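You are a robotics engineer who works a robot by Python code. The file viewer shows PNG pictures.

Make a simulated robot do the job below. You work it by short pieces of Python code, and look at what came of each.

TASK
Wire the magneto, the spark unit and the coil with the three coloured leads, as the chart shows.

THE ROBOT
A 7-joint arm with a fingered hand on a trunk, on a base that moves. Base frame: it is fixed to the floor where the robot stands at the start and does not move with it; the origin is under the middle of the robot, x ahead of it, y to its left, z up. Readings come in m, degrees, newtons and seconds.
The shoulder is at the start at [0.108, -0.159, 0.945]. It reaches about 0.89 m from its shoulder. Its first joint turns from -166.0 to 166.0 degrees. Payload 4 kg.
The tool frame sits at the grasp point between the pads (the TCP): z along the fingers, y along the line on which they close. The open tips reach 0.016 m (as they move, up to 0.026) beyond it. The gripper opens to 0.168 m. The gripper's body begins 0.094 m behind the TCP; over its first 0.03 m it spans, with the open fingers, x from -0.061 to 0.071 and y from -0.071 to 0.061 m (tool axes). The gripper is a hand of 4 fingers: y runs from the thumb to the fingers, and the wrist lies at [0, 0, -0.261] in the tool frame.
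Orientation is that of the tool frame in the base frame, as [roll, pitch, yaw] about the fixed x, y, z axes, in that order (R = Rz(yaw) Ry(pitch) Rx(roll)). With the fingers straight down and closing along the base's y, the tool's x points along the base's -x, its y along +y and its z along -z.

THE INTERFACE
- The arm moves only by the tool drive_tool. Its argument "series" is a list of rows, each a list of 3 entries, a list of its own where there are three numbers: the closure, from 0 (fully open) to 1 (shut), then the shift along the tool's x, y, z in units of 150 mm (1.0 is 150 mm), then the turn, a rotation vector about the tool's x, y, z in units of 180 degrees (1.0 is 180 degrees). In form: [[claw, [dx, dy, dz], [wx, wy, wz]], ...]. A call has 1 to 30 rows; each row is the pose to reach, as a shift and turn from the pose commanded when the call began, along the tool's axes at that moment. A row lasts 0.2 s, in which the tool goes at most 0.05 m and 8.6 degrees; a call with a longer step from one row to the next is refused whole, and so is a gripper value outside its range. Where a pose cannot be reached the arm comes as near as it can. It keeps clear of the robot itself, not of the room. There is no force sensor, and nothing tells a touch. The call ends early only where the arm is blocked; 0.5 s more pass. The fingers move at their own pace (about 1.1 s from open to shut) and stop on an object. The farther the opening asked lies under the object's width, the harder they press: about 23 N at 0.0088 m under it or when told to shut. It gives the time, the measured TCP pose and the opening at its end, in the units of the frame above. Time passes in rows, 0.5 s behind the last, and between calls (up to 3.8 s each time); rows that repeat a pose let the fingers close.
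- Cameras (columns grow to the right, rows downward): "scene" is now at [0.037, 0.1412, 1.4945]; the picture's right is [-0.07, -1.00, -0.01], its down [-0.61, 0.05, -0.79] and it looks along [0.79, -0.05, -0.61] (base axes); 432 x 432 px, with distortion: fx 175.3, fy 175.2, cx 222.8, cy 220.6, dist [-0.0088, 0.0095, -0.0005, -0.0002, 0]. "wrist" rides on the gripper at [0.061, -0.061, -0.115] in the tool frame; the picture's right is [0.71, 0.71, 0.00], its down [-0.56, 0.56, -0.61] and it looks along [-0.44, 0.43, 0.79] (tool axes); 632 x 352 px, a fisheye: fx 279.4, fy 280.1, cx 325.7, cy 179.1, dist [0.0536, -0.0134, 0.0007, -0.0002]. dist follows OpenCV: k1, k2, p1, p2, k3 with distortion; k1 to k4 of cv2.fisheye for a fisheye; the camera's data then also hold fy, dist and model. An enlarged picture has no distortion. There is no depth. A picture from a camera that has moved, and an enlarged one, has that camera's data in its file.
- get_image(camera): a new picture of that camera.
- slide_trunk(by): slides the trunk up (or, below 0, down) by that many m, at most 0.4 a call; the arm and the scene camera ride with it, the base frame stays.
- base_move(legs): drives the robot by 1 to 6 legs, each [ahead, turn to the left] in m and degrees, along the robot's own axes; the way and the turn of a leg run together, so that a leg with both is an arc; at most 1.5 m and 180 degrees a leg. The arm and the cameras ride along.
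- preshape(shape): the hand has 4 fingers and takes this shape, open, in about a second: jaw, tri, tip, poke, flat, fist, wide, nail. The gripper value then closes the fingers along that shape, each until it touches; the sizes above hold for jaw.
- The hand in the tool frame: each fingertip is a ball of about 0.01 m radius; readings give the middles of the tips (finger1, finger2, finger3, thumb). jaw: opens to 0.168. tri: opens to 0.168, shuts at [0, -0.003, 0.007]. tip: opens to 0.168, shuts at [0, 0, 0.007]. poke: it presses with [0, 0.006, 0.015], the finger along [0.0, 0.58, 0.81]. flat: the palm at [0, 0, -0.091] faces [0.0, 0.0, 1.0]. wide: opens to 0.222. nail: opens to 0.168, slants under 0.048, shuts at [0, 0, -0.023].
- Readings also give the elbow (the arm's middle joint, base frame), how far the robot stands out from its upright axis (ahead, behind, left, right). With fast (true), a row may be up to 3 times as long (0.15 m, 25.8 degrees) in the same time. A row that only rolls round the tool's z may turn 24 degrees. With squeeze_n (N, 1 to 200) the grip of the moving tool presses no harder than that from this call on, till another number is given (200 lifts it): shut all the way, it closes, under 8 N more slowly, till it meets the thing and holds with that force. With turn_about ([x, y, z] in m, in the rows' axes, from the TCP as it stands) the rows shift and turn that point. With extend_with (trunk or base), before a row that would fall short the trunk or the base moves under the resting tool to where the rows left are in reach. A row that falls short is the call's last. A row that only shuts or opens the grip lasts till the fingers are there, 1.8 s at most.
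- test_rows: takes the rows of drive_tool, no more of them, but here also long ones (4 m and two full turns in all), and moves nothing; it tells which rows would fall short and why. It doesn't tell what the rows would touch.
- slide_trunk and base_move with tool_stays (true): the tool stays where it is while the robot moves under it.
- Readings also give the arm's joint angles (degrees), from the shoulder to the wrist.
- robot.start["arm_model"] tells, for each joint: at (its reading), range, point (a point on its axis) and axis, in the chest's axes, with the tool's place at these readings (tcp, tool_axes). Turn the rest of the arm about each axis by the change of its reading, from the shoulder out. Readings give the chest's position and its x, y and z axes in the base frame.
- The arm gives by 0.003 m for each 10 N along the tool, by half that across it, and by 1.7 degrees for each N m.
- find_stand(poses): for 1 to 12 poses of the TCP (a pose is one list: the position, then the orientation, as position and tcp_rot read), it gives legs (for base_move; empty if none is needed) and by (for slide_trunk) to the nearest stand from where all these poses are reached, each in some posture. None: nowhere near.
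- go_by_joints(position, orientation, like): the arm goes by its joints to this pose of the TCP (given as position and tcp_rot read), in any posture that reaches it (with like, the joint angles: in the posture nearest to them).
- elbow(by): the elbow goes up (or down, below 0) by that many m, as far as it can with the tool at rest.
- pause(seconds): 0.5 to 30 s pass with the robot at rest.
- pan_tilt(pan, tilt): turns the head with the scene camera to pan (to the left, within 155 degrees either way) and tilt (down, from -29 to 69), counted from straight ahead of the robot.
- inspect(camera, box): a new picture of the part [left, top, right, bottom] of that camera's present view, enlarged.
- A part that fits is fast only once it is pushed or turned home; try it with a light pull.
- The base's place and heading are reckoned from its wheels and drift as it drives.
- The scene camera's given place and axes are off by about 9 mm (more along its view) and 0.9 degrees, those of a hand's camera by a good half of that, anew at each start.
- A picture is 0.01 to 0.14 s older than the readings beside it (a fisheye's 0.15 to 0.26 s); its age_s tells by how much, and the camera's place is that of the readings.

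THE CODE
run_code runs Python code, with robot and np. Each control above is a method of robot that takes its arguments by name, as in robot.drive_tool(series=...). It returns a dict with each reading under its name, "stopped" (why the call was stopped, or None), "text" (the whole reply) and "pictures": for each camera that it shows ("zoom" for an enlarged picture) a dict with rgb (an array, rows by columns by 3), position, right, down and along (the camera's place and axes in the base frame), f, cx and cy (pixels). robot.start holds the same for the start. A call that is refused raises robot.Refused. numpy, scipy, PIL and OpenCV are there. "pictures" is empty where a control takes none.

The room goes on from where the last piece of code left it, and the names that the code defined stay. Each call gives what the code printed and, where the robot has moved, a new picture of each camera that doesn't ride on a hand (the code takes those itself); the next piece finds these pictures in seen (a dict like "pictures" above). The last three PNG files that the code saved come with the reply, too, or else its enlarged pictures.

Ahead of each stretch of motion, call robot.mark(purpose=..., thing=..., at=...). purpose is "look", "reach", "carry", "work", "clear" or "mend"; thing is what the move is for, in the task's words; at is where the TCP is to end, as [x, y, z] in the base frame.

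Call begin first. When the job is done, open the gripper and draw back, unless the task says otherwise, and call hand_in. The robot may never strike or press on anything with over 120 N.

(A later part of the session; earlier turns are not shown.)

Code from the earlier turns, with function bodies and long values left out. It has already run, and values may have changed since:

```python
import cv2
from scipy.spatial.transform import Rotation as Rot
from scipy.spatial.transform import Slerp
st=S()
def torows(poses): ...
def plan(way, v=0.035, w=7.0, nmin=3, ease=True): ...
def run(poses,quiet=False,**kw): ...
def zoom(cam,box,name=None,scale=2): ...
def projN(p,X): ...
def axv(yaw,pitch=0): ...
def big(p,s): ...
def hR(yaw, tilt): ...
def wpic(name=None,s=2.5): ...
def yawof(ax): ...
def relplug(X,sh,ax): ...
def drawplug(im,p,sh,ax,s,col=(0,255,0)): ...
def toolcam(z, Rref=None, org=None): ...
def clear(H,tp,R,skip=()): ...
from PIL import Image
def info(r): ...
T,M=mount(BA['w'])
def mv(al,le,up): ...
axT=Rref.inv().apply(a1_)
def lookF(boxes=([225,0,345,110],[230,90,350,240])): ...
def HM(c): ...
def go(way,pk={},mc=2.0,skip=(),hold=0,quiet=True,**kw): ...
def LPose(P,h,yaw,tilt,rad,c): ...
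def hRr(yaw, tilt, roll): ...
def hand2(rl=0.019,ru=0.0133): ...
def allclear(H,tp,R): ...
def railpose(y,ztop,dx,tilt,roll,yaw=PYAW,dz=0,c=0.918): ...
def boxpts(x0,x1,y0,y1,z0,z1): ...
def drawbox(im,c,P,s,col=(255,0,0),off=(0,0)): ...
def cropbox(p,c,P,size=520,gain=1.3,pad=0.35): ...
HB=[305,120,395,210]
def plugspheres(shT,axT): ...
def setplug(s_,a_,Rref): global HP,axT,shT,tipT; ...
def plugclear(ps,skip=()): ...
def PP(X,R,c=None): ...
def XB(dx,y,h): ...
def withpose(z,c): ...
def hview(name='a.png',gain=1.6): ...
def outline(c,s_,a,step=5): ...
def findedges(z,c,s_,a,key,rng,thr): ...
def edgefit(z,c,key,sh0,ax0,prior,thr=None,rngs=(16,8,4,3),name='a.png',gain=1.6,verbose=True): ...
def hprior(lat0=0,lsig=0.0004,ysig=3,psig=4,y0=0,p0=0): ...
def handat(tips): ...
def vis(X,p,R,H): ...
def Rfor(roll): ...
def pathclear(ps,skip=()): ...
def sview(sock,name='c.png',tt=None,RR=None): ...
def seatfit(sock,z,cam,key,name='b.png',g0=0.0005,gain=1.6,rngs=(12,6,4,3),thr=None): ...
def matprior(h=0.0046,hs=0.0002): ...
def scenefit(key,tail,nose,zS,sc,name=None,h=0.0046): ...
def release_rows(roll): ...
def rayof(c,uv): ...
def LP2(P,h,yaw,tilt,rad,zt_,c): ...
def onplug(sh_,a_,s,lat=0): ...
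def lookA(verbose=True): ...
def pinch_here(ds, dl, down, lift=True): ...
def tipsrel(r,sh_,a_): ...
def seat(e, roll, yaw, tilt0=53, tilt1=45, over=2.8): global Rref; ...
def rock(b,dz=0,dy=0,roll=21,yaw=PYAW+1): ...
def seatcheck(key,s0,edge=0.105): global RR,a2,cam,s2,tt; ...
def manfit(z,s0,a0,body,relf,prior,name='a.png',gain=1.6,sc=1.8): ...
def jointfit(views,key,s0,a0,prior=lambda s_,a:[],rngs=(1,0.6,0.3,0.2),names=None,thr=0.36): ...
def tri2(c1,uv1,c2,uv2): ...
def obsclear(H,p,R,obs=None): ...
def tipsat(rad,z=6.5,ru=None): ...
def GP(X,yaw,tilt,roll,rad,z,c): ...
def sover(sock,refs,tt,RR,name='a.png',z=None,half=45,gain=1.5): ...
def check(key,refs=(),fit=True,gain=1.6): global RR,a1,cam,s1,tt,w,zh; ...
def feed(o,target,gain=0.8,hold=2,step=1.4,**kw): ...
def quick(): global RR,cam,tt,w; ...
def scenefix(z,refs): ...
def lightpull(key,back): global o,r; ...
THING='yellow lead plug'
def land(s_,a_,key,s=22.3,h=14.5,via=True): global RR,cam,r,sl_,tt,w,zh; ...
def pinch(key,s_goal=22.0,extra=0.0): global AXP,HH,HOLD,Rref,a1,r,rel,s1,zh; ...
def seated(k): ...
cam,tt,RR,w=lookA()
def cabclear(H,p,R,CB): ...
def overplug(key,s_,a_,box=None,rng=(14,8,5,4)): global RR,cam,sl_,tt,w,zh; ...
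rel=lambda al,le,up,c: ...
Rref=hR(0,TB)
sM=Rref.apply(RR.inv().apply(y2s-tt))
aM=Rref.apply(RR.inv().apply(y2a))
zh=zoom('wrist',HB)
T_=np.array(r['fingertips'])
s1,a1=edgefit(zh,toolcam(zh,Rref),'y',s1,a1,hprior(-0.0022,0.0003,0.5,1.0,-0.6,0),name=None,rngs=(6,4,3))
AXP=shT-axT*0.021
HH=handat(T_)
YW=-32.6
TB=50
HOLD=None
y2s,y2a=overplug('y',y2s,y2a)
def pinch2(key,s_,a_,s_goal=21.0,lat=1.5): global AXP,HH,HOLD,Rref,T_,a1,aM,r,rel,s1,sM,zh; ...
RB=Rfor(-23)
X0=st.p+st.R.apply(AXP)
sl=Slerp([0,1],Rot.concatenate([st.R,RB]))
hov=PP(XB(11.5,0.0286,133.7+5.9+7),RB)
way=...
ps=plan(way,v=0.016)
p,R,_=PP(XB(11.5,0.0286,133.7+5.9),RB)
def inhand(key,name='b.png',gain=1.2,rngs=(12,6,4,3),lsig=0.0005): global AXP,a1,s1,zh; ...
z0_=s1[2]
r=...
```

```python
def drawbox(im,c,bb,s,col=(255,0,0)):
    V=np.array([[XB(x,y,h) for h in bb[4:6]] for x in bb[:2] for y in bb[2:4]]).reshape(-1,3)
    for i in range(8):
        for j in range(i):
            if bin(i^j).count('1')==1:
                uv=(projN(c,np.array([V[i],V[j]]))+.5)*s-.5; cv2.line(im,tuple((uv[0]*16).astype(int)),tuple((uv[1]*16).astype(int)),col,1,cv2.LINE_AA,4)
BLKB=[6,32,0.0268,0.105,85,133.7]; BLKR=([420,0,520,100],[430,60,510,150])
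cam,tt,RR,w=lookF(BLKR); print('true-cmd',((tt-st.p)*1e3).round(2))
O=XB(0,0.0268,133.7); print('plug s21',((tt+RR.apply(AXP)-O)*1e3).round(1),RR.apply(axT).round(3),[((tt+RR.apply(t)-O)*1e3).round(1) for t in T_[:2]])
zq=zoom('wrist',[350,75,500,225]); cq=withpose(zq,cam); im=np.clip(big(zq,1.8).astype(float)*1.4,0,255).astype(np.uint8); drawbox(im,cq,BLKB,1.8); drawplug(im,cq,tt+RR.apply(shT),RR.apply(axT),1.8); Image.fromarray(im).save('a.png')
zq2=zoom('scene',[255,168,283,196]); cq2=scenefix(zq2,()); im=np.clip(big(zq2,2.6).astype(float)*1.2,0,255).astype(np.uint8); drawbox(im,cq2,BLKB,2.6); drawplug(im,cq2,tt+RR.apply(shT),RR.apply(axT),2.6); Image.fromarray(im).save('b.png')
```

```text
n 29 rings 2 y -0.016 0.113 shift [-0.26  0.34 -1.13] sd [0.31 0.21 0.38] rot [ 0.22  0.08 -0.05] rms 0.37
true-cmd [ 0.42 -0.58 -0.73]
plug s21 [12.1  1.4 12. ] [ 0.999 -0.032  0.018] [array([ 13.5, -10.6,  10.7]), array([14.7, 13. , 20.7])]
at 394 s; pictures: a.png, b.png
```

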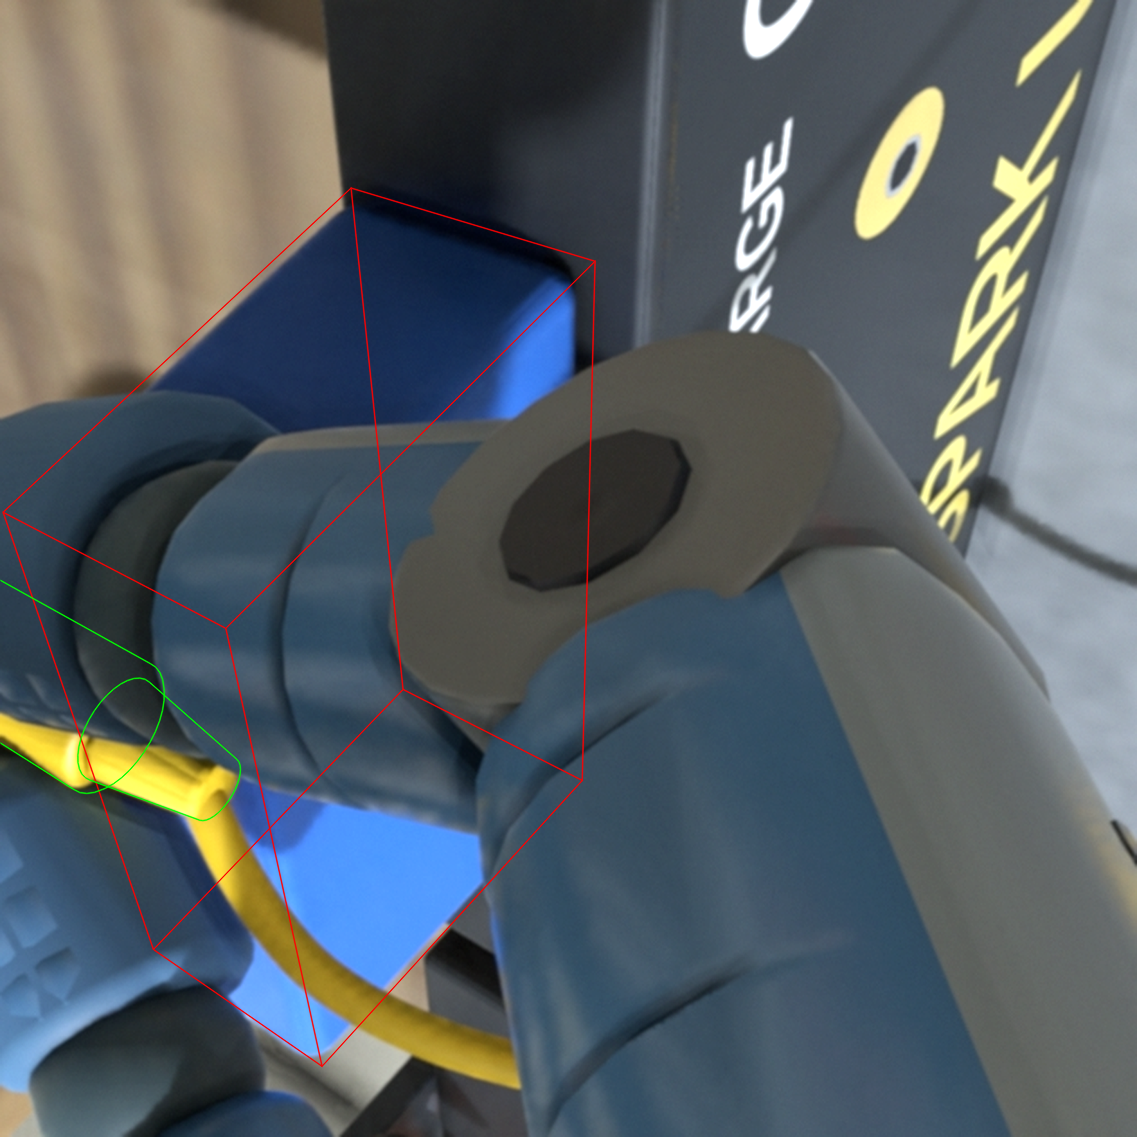

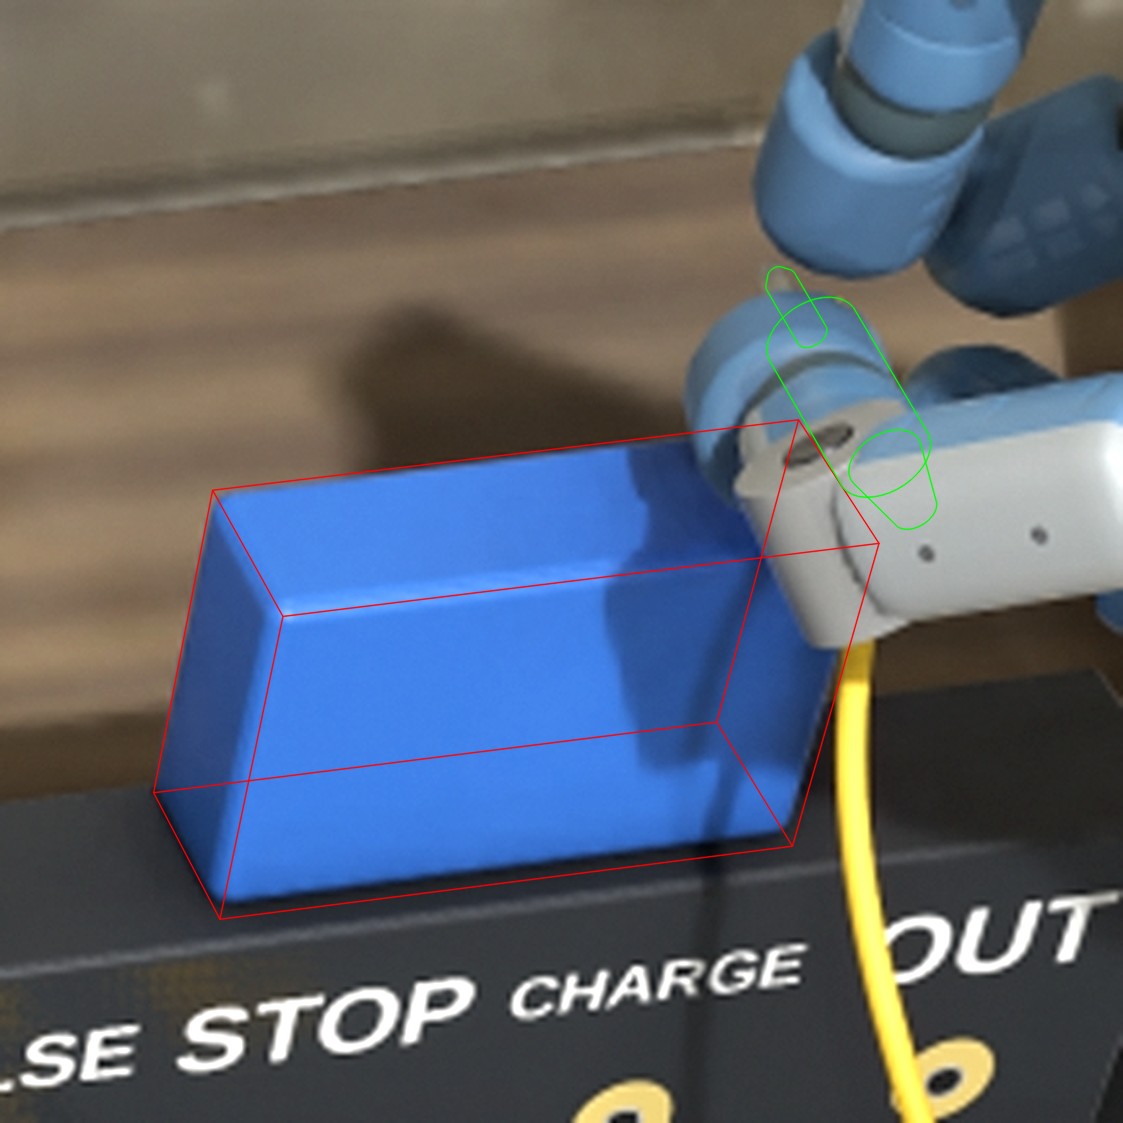

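```python
def blockgrip(key,e,roll,u=1.8,x=16.0,t1=58,s_end=21.5,o_end=-1.8,zh_=1.1,edge=0.0268):
    # e: plug axis at s=21 now, relative to (face, edge, top), mm
    global r,Rref,T_,s1,a1,zh,AXP,HH,HOLD
    sg=-np.sign(roll); a_now=st.R.apply(axT); yw=yawof(a_now); A=axv(yw,0); Rr_=Rot.from_euler('z',yw,degrees=True)*Rot.from_euler('x',-roll,degrees=True); Lr,Ur=Rr_.apply([0,1,0]),Rr_.apply([0,0,1])
    Xn=st.p+st.R.apply(AXP); Xp=Xn+mv(x-e[0],sg*u-e[1],5.9-e[2]-zh_); T0=np.array(r['fingertips'])[:2].mean(0)
    d=st.p+st.R.apply(T0)-Xn; s0,l0,o0=21-d@A*1e3,d@Lr*1e3,d@Ur*1e3; t0=np.degrees(np.arccos(-st.R.apply([0,0,1])@Ur)); print('start s,lat,o,tilt',np.round([s0,l0,o0,t0],1))
    def P(s,o,t,tip,c,dz=0): R=hRr(yw,t,roll); return (Xp+(-(s-21)*A+l0*Lr+o*Ur+[0,0,dz])*1e-3-R.apply(tip),R,c)
    TO=np.array([10.15,10.15,6.3])*1e-3; TC=np.array([9.5,9.5,5.9])*1e-3; p0=st.p.copy(); pa=P(s0,o0,t0,T0,st.c)[0]
    rows=[(p0+(pa-p0)*np.array([0.6,0.7,0.15]),st.R,st.c),(p0+(pa-p0)*np.array([1,1,0.5]),st.R,st.c),(pa,st.R,st.c),P(s0,o0-1.6,t0,T0,st.c),P(s0,o0-1.9,t0,T0,st.c),
          P(s0+1,0.2,t0+(t1-t0)*0.35,TO,0.865),P(s_end,o_end+0.5,t0+(t1-t0)*0.75,TO,0.865),P(s_end+0.5,o_end-0.2,t1,TO,0.865)]
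    robot.mark(purpose='work',thing=THING+', regripping it at its middle on the block edge',at=list(rows[-1][0]))
    r=run(rows,quiet=True,squeeze_n=200); info(r); Rref=hR(0,t1); T_=np.array(r['fingertips']); LP=Rref.apply(T_[:2].mean(0))
    zh=zoom('wrist',HB); s1,a1=edgefit(zh,toolcam(zh,Rref),key,LP+np.array([s_end,-l0,-o_end-1])*1e-3,axv(0,0),hprior(LP[1]-l0*1e-3,0.0005,1.5,2.5,0,0),name='a.png',rngs=(36,20,10,5,3),gain=1.2)
    print('s,lat,o',relplug(LP,s1,a1).round(1)); return P,TC
PB,TC=blockgrip('y',[12.1,1.4,12.0],-23)
w=wpic('b.png',2.2)
```

```text
start s,lat,o,tilt [19.   1.4  3.5 49.9]
396.4 err [ 0.1 -2.9  1.1] rot [ 0.   0.  -0.2] w 0.0228 h [132.8 143.8 167.2 155.2] [[20.6, 0.0, 6.8], [0.5, 21.6, 6.3], [-21.0, 0.0, 7.0], [0.5, -21.5, 7.2]]
sh [ 18.87  -0.85 -10.31] yaw,pitch [0.8 2.5] sd [0.49 0.7  0.89 1.31 1.6 ] n 14 rms 0.062 tip [32.26 -0.66 -9.72] s23 [ -4.1   -1.16 -11.31]
s,lat,o [21.5  1.3 -6. ]
at 397 s; pictures: scene, a.png, b.png
```

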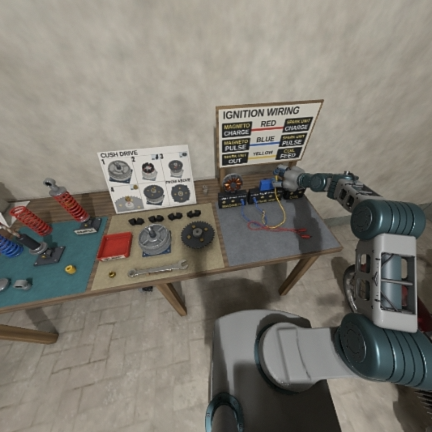

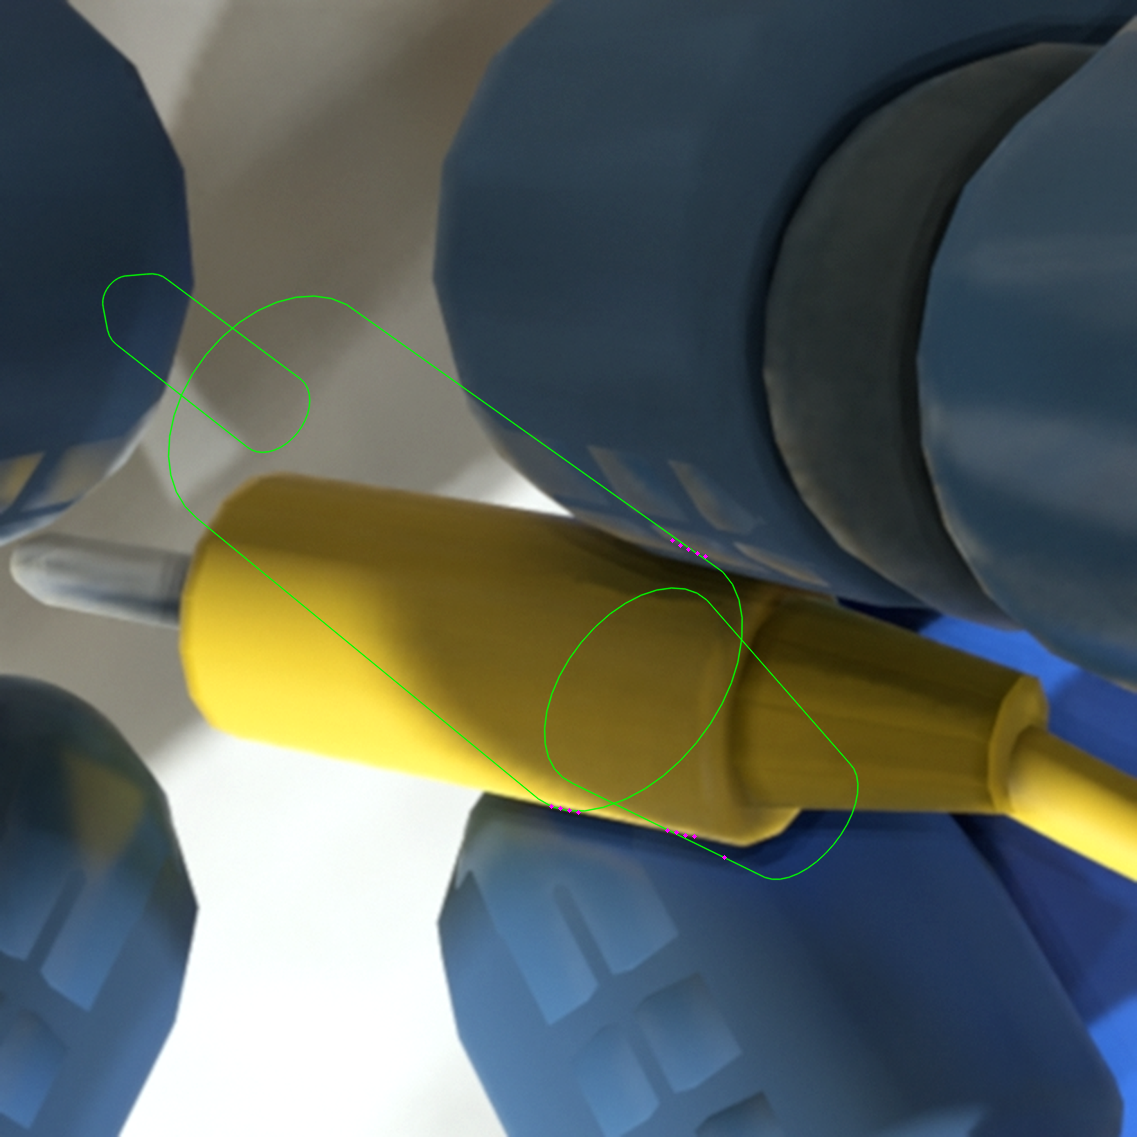

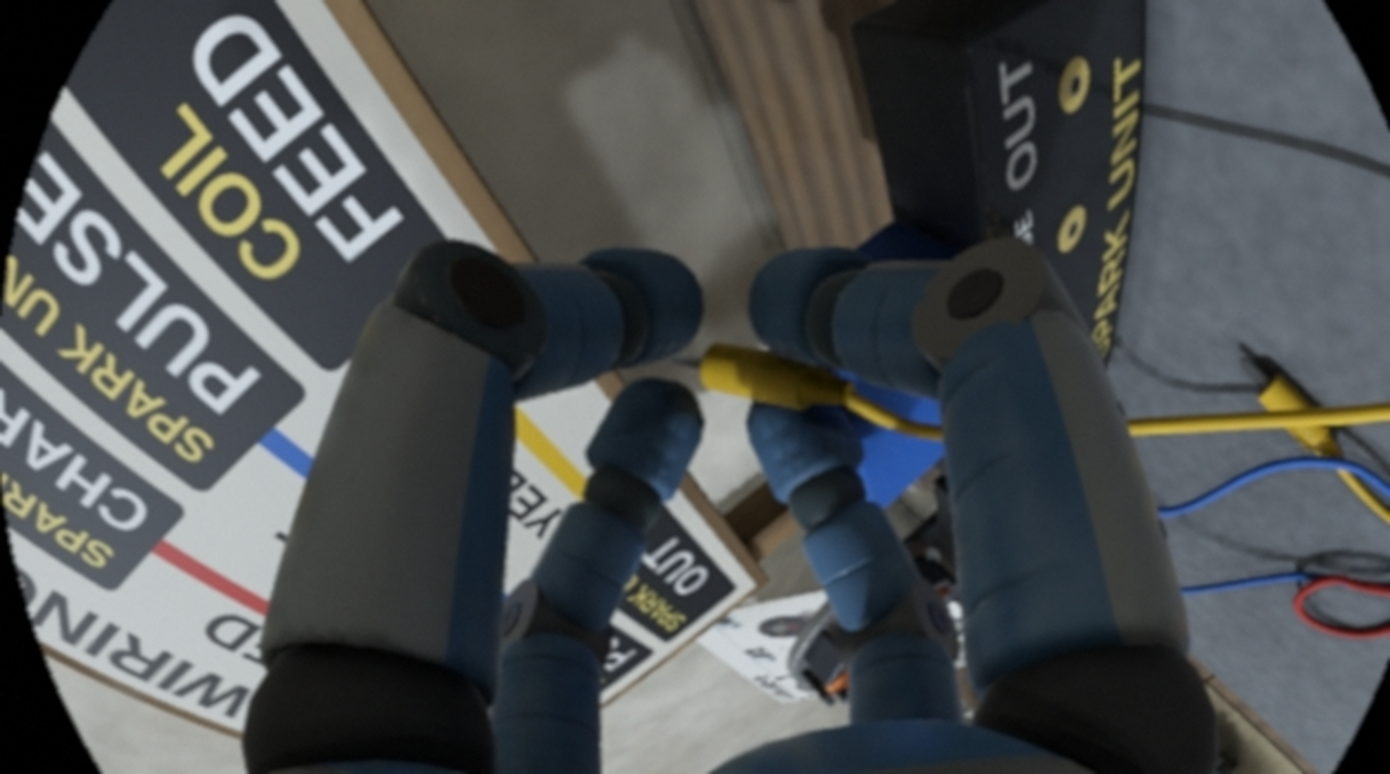

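```python
zh=zoom('wrist',HB); LP=Rref.apply(T_[:2].mean(0))
s1,a1=manfit(zh,LP+np.array([0.015,-0.001,0.012]),axv(5,30),[(270,475),(400,493),(560,516),(225,735),(400,775),(560,808),(735,843),(182,620),(197,545),(193,700),(232,495)],[(840,600),(940,640),(1030,678),(1046,720),(1003,812),(850,812)],lambda s_,a:[0.0],name='b.png',gain=1.2)
s1,a1=edgefit(zh,toolcam(zh,Rref),'y',s1,a1,lambda s_,a:[0.0],name='a.png',rngs=(8,5,3),gain=1.2)
print('tips',(Rref.apply(T_)*1e3).round(1))
for t in Rref.apply(T_): d=t-s1; s=-d@a1; print('s',round(s*1e3,1),'dist',round(np.linalg.norm(d+a1*s)*1e3,1),((d+a1*s)*1e3).round(1))
cam,tt,RR,w=lookF(BLKR); print('true-cmd',((tt-st.p)*1e3).round(2)); setplug(s1,a1,Rref)
for s in (0,19,25.6,35.8): print(s,((tt+RR.apply(shT-axT*s*1e-3)-O)*1e3).round(1))
print(RR.apply(axT).round(3),[((tt+RR.apply(t)-O)*1e3).round(1) for t in T_])
zq2=zoom('scene',[255,168,283,196]); cq2=scenefix(zq2,()); im=np.clip(big(zq2,2.6).astype(float)*1.2,0,255).astype(np.uint8); drawbox(im,cq2,BLKB,2.6); drawplug(im,cq2,tt+RR.apply(shT),RR.apply(axT),2.6); Image.fromarray(im).save('c.png')
```

```text
sh [11.28  3.29 -4.89] yaw,pitch [14.7 21.5] rms 0.68 tip [23.34  6.45  0.02]
sh [11.27  2.46 -4.39] yaw,pitch [14.3 20.7] sd [0.33 0.25 0.16 0.61 0.98] n 179 rms 0.045 tip [23.42  5.54  0.34] s23 [ -9.59  -2.84 -12.52]
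tips [[ -2.  -14.6 -16. ]
 [ -2.9  14.9 -16.6]
 [ 13.8  14.8   8.9]
 [ 14.  -15.6   8.8]]
s 20.0 dist 14.1 [  4.9 -12.4  -4.5]
s 14.3 dist 17.3 [-1.2 15.8 -7.1]
s -9.8 dist 15.5 [-6.4 10.1  9.8]
s -3.0 dist 22.3 [  0.  -18.7  12.1]
n 26 rings 2 y -0.016 0.106 shift [-0.24  1.25 -0.02] sd [0.38 0.22 0.35] rot [ 0.18 -0.   -0.04] rms 0.53
true-cmd [ 0.35 -0.89  1.59]
0 [28.5  0.9 17. ]
19 [11.3  0.1  9. ]
25.6 [ 5.3 -0.3  6.3]
35.8 [-4.  -0.7  2.1]
[0.908 0.046 0.416] [array([15. , -9.8, -0.4]), array([14.8, 17.6, 10.7]), array([31.2,  7. , 34.1]), array([ 30.6, -20.9,  22. ])]
at 397 s; pictures: b.png, a.png, c.png
```

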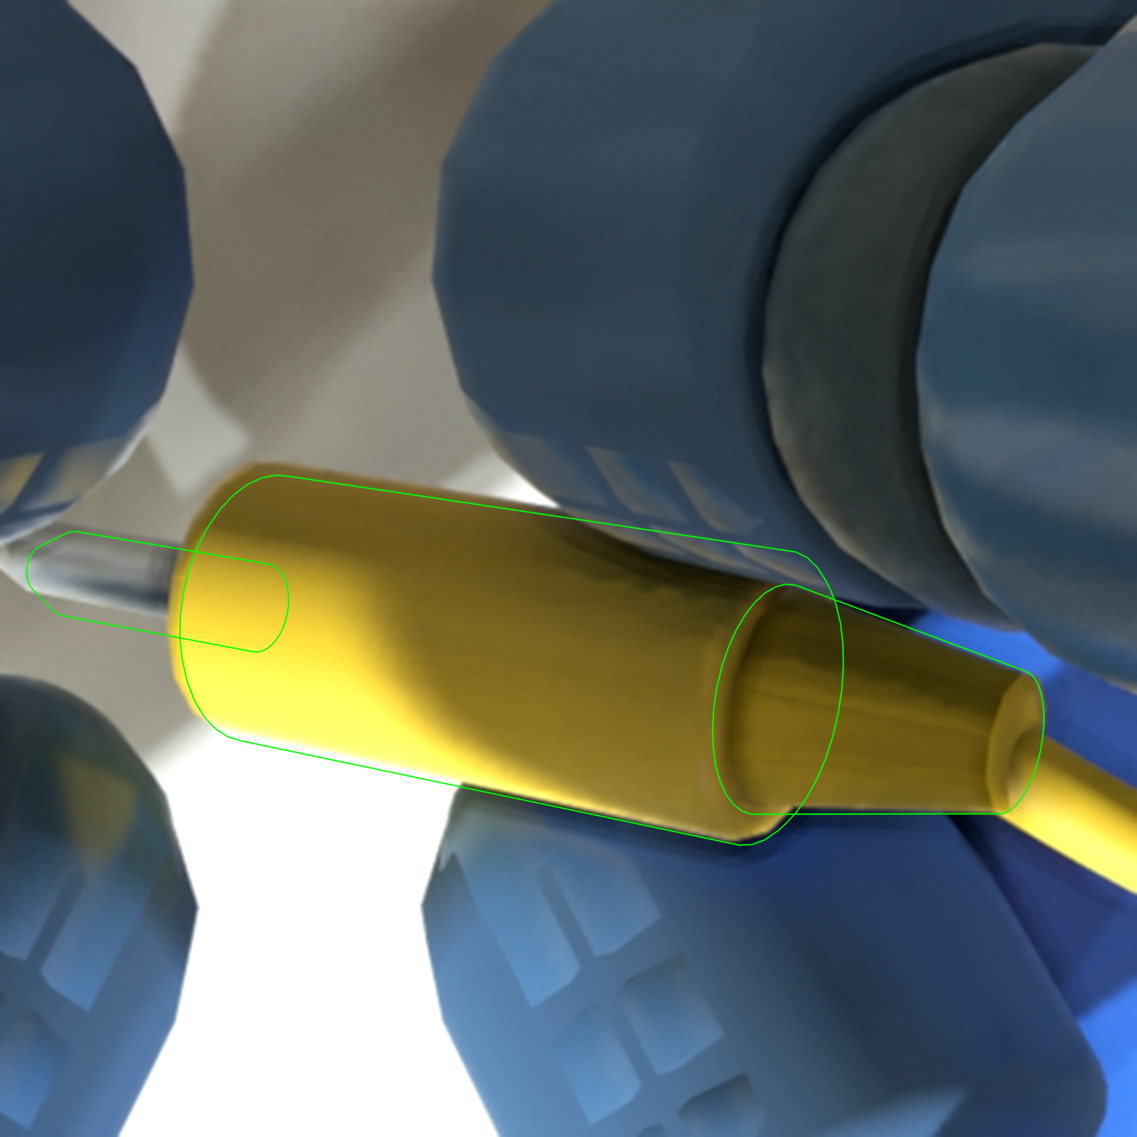

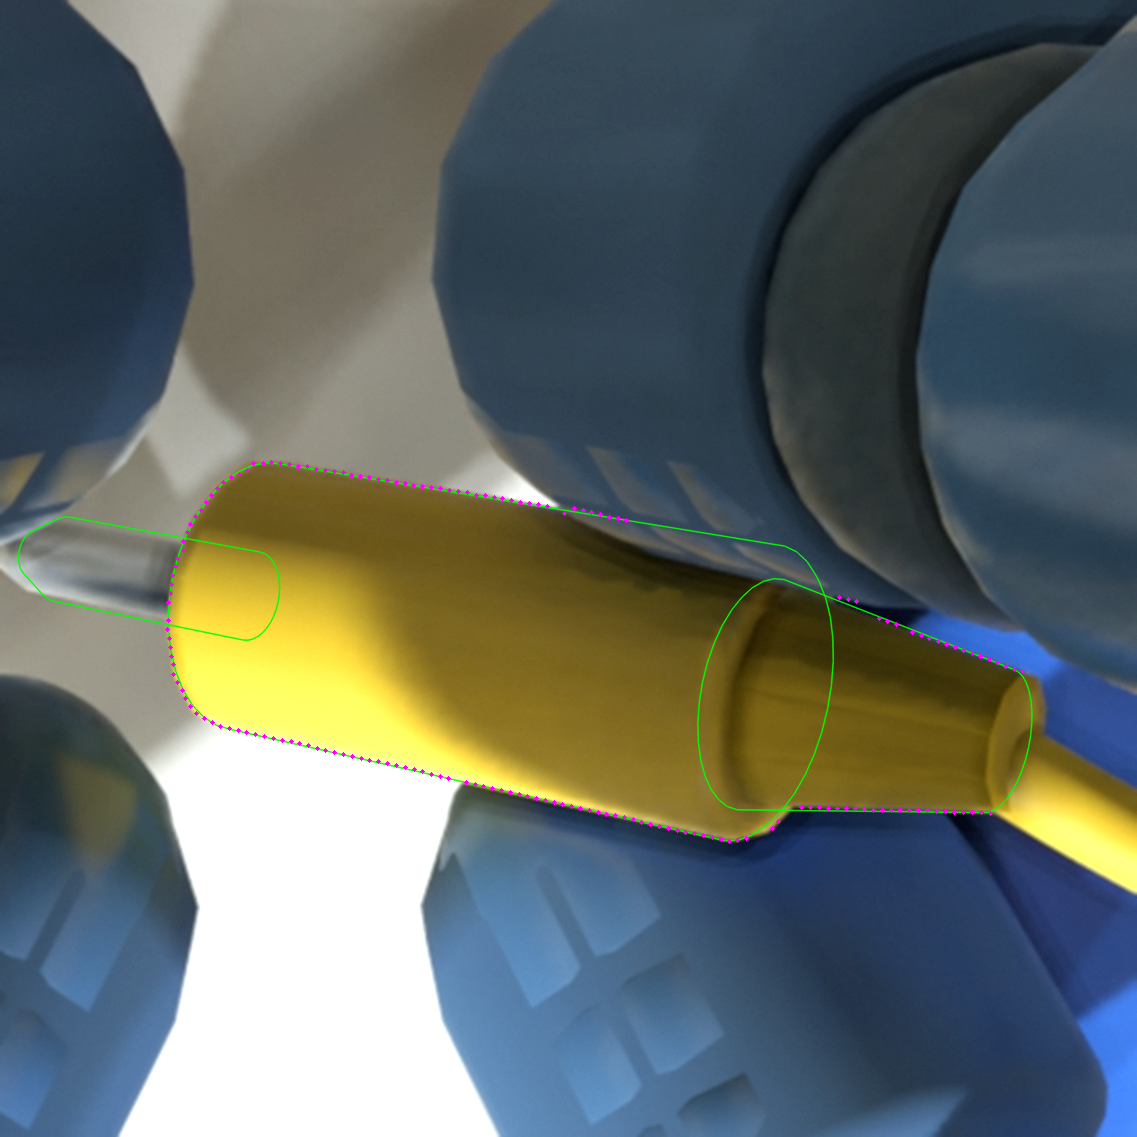

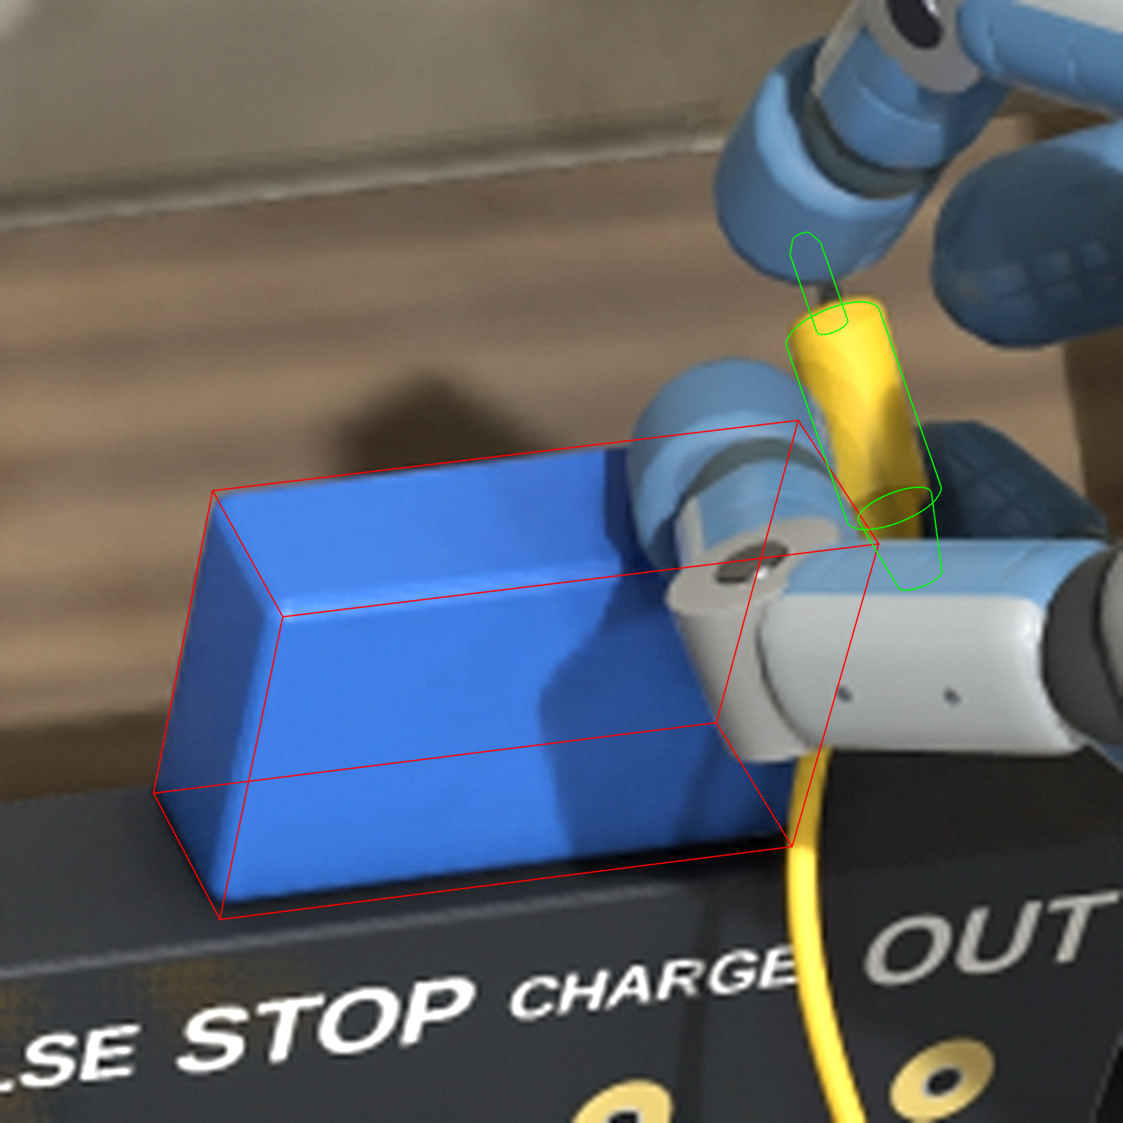

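```python
zq=zoom('wrist',[285,135,395,215]); cq=withpose(zq,cam); sw,aw=tt+RR.apply(shT),RR.apply(axT)
zq2=zoom('scene',[268,171,284,187]); cq2=scenefix(zq2,())
sw,aw=jointfit([(zq,cq,24,0.15),(zq2,cq2,6,0.4)],'y',sw,aw,names=['a.png','b.png'],rngs=(1,0.8,0.5,0.3,0.2))
for s in (0,19,21.5,25.6,35.8): print(s,((sw-aw*s*1e-3-O)*1e3).round(1))
for t in T_: X=tt+RR.apply(t); d=X-sw; s=-d@aw; print('s',round(s*1e3,1),'dist',round(np.linalg.norm(d+aw*s)*1e3,1),((d+aw*s)*1e3).round(1))
zS=zoom('scene',[230,165,320,255],'c.png',2.6)
```

```text
sh [1085.9   27.5  954. ] h 150.8 yaw,pitch [ 0.1 26.4] n [153, 20]
0 [28.5  0.7 17.1]
19 [11.5  0.7  8.7]
21.5 [9.2 0.7 7.6]
25.6 [5.6 0.7 5.8]
35.8 [-3.6  0.7  1.2]
s 19.9 dist 14.3 [  4.3 -10.5  -8.7]
s 15.1 dist 16.9 [-0.1 16.9  0.2]
s -10.0 dist 15.3 [-6.2  6.3 12.5]
s -4.0 dist 21.9 [ -1.5 -21.6   3.1]
at 397 s; pictures: a.png, b.png, c.png
```

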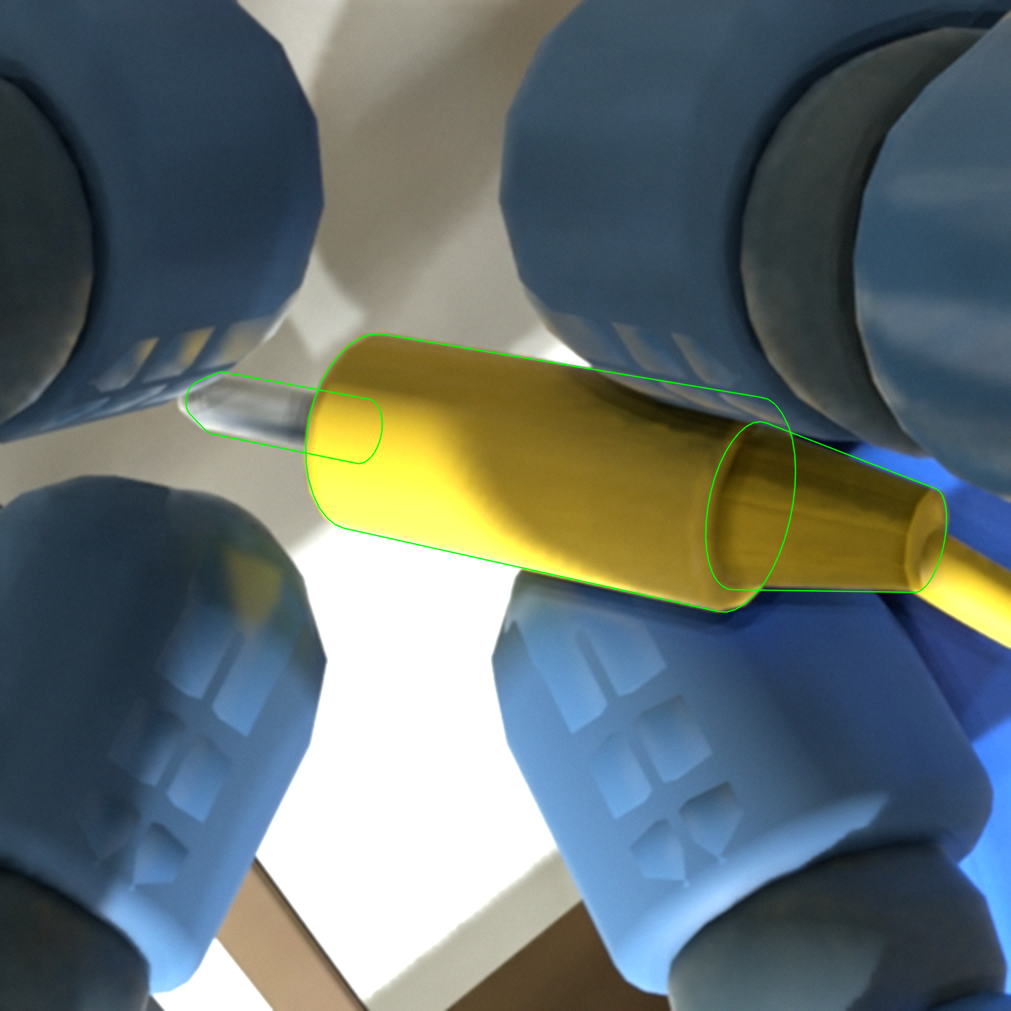

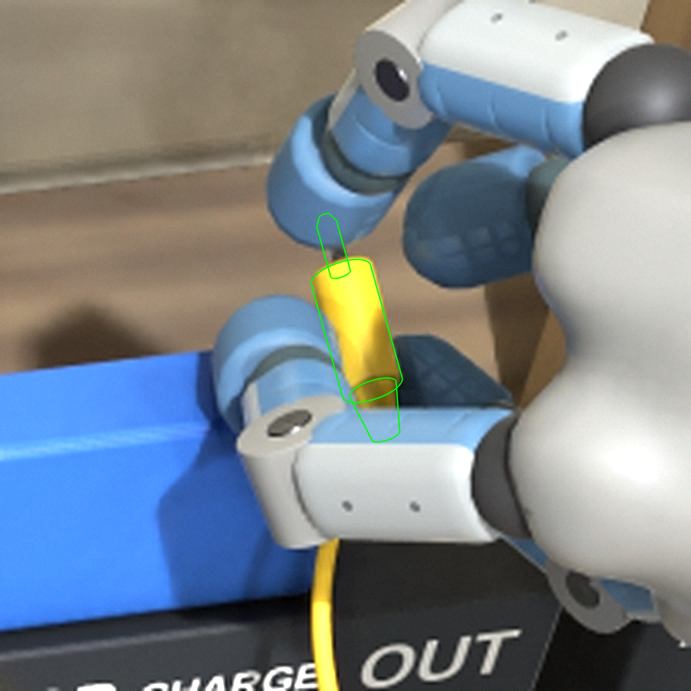

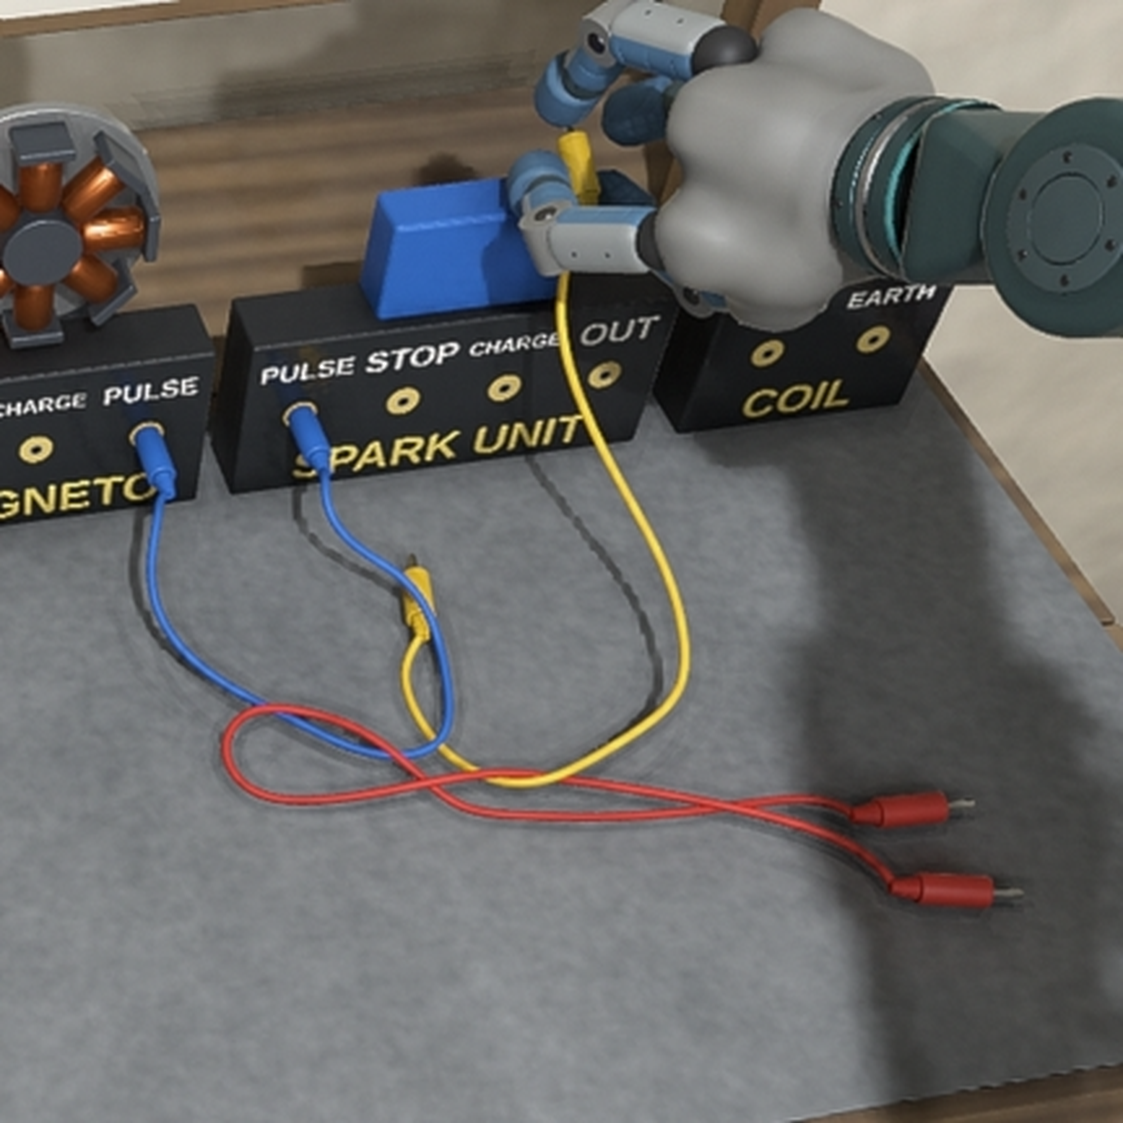

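```python
RAY=np.array([0.0093,0.0093,0.006])-T; RAY/=np.linalg.norm(RAY); BIAS_T=-RAY*0.0026   # true fingertips = readings + this, in my tool frame
def plugframe(aw,roll): return Rot.from_euler('z',yawof(aw),degrees=True)*Rot.from_euler('y',-np.degrees(np.arcsin(aw[2])),degrees=True)*Rot.from_euler('x',-roll,degrees=True)
def around(sw,aw,roll,t,s,o=-1.5,lat=1.5,tip=None):
    F=plugframe(aw,roll); R=F*hR(0,t); tip=T_[:2].mean(0) if tip is None else tip
    return sw+F.apply(np.array([-s,lat,o])*1e-3)-R.apply(tip),R
b1=T_[0]+BIAS_T; now1=tt+RR.apply(b1); print('true right ball',((now1-O)*1e3).round(1),'left',((tt+RR.apply(T_[1]+BIAS_T)-O)*1e3).round(1))
for roll in (-24,-28,-32):
    p,R=around(sw,aw,roll,62,20.3); print(roll,'right moves',((p+R.apply(b1)-now1)*1e3).round(1),'left at',((p+R.apply(T_[1]+BIAS_T)-O)*1e3).round(1),'turn',round(np.degrees((R*RR.inv()).magnitude()),1),allclear(handat(T_+BIAS_T),p,R),robot.test_rows(series=torows([(p,R,st.c)]))['text'][:40])
print(allclear(handat(T_+BIAS_T),tt,RR),r['joint angles'])
```

```text
true right ball [ 13.3 -11.6   0.2] left [13.1 15.7 11.3]
-24 right moves [-1.5 -1.2  2. ] left at [ 5.9 14.4 12. ] turn 30.0 {'blue': np.float64(0.5)} every row is in reach
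fingertips at the 
-28 right moves [-1.  -0.7  1.2] left at [ 5.5 14.  12.8] turn 30.3 {'sp': np.float64(19.0), 'blue': np.float64(-0.1)} every row is in reach
fingertips at the 
-32 right moves [-0.6 -0.2  0.4] left at [ 5.1 13.5 13.6] turn 31.2 {'sp': np.float64(17.1), 'blue': np.float64(-0.6)} every row is in reach
fingertips at the 
{'blue': np.float64(-0.8)} [87.0, -78.8, 49.2, 68.2, -27.9, 5.3, -122.6]
at 397 s; pictures: scene
```

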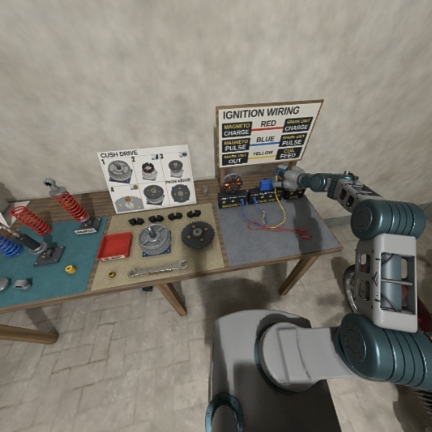

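```python
pF,RF=around(sw,aw,-30,62,20.3); e0=tt-st.p; e1=np.array([0.3,-0.7,0.7])*1e-3; dR=RR*st.R.inv()
slq=Slerp([0,1],Rot.concatenate([st.R,RF])); end1=pF+RF.apply(b1)
def swing(f,c=0.865): R=slq(f); return (now1+(end1-now1)*f-R.apply(b1)-(e0+(e1-e0)*min(1,f*2.5)),R,c)
robot.mark(purpose='mend',thing=THING+', turning the hand square to it on the block',at=list(swing(1)[0]))
r=run([swing(f) for f in (0.06,0.19,0.35,0.5,0.5)],quiet=True); info(r)
def onblock(sw,aw,names=('a.png','b.png')):
    global cam,tt,RR,w,T_
    T_=np.array(r['fingertips']); cam,tt,RR,w=lookA()
    zq=zoom('wrist',[295,125,405,215]); cq=withpose(zq,cam); zq2=zoom('scene',[268,171,284,187]); cq2=scenefix(zq2,())
    sw,aw=jointfit([(zq,cq,36,0.15),(zq2,cq2,6,0.5)],'y',sw,aw,names=list(names),rngs=(1,0.8,0.5,0.3,0.2,0.1))
    print('rim',((sw-aw*0.0256-O)*1e3).round(1))
    for t in T_[:2]: X=tt+RR.apply(t+BIAS_T); d=X-sw; s=-d@aw; print('true s',round(s*1e3,1),'dist',round(np.linalg.norm(d+aw*s)*1e3,1),((d+aw*s)*1e3).round(1),'at',((X-O)*1e3).round(1))
    Rq=plugframe(aw,0).inv()*RR; zz=Rq.apply([0,0,1]); print('t_rel',round(np.degrees(np.arcsin(zz[0])),1),'skew',round(np.degrees(np.arcsin(Rq.apply([-0.707,0.707,0])[0])),1)); return sw,aw
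sw,aw=onblock(sw,aw)
```

```text
399.2 err [ 0.3 -1.6 -0.1] rot [ 0.2  0.  -0.3] w 0.023 h [133.5 146.3 171.8 158.4] [[20.6, 0.0, 6.8], [-0.2, 21.3, 6.6], [-21.0, 0.0, 7.0], [0.5, -21.5, 7.2]]
n 29 rings 3 y -0.016 0.113 shift [-0.77  0.69  0.3 ] sd [0.34 0.18 0.24] rot [ 0.16  0.04 -0.11] rms 0.46
true-cmd [ 0.48 -0.88  0.34] [ 0.37  0.04 -0.33]
Traceback (most recent call last):
  File "code238", line 10, in onblock
    sw,aw=jointfit([(zq,cq,36,0.15),(zq2,cq2,6,0.5)],'y',sw,aw,names=list(names),rngs=(1,0.8,0.5,0.3,0.2,0.1))
          ~~~~~~~~^^^^^^^^^^^^^^^^^^^^^^^^^^^^^^^^^^^^^^^^^^^^^^^^^^^^^^^^^^^^^^^^^^^^^^^^^^^^^^^^^^^^^^^^^^^^
  File "code186", line 11, in jointfit
    x0=x.copy(); so=least_squares(lambda d:f(x0+d-1),np.ones(5),diff_step=1e-2); x=x0+so.x-1
                    ~~~~~~~~~~~~~^^^^^^^^^^^^^^^^^^^^^^^^^^^^^^^^^^^^^^^^^^^^^^
  File "code186", line 11, in <lambda>
    x0=x.copy(); so=least_squares(lambda d:f(x0+d-1),np.ones(5),diff_step=1e-2); x=x0+so.x-1
                                           ~^^^^^^^^
  File "code186", line 10, in f
    return np.r_[np.concatenate(out),prior(s_,a)]
                 ~~~~~~~~~~~~~~^^^^^
ValueError: need at least one array to concatenate
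at 399 s; pictures: scene, 1000_zoom.png, 1001_zoom.png, 1002_zoom.png
```

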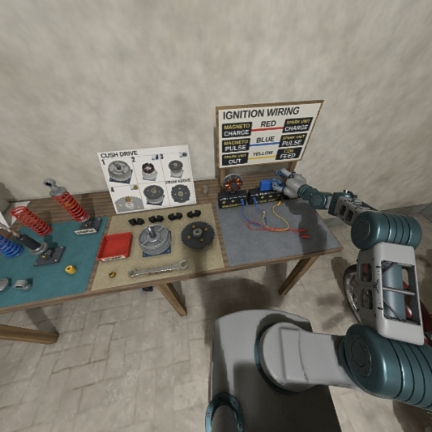

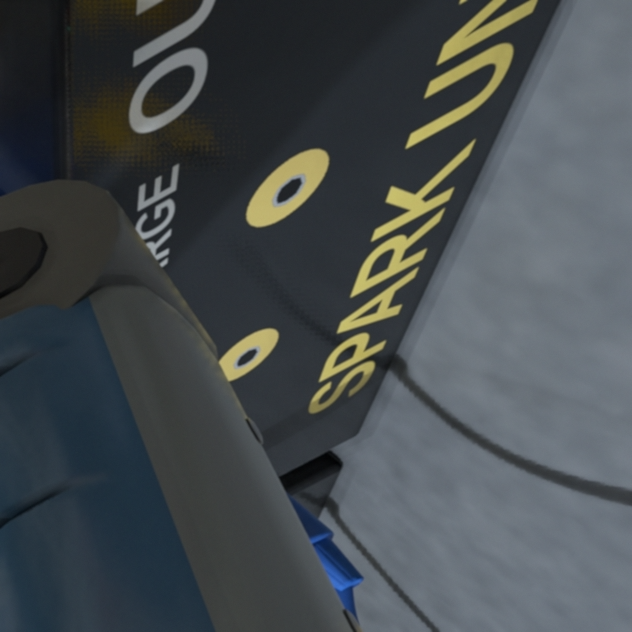

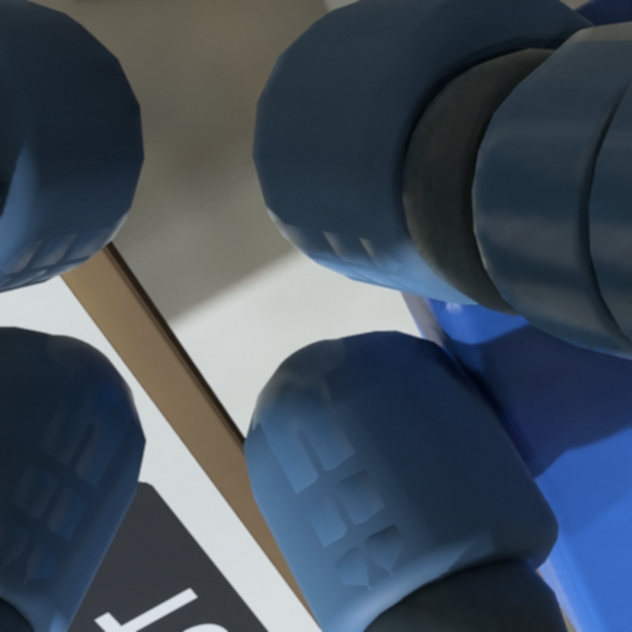

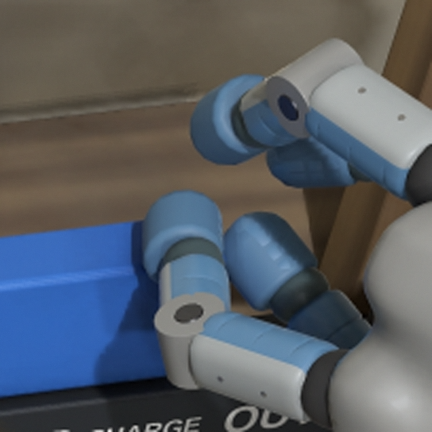

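```python
zS=zoom('scene',[230,175,320,265],'a.png',2.8); w=wpic('b.png',2.2); zc=zoom('scene',[255,195,295,235],'c.png',2.6)
```

```text
at 399 s; pictures: a.png, b.png, c.png
```

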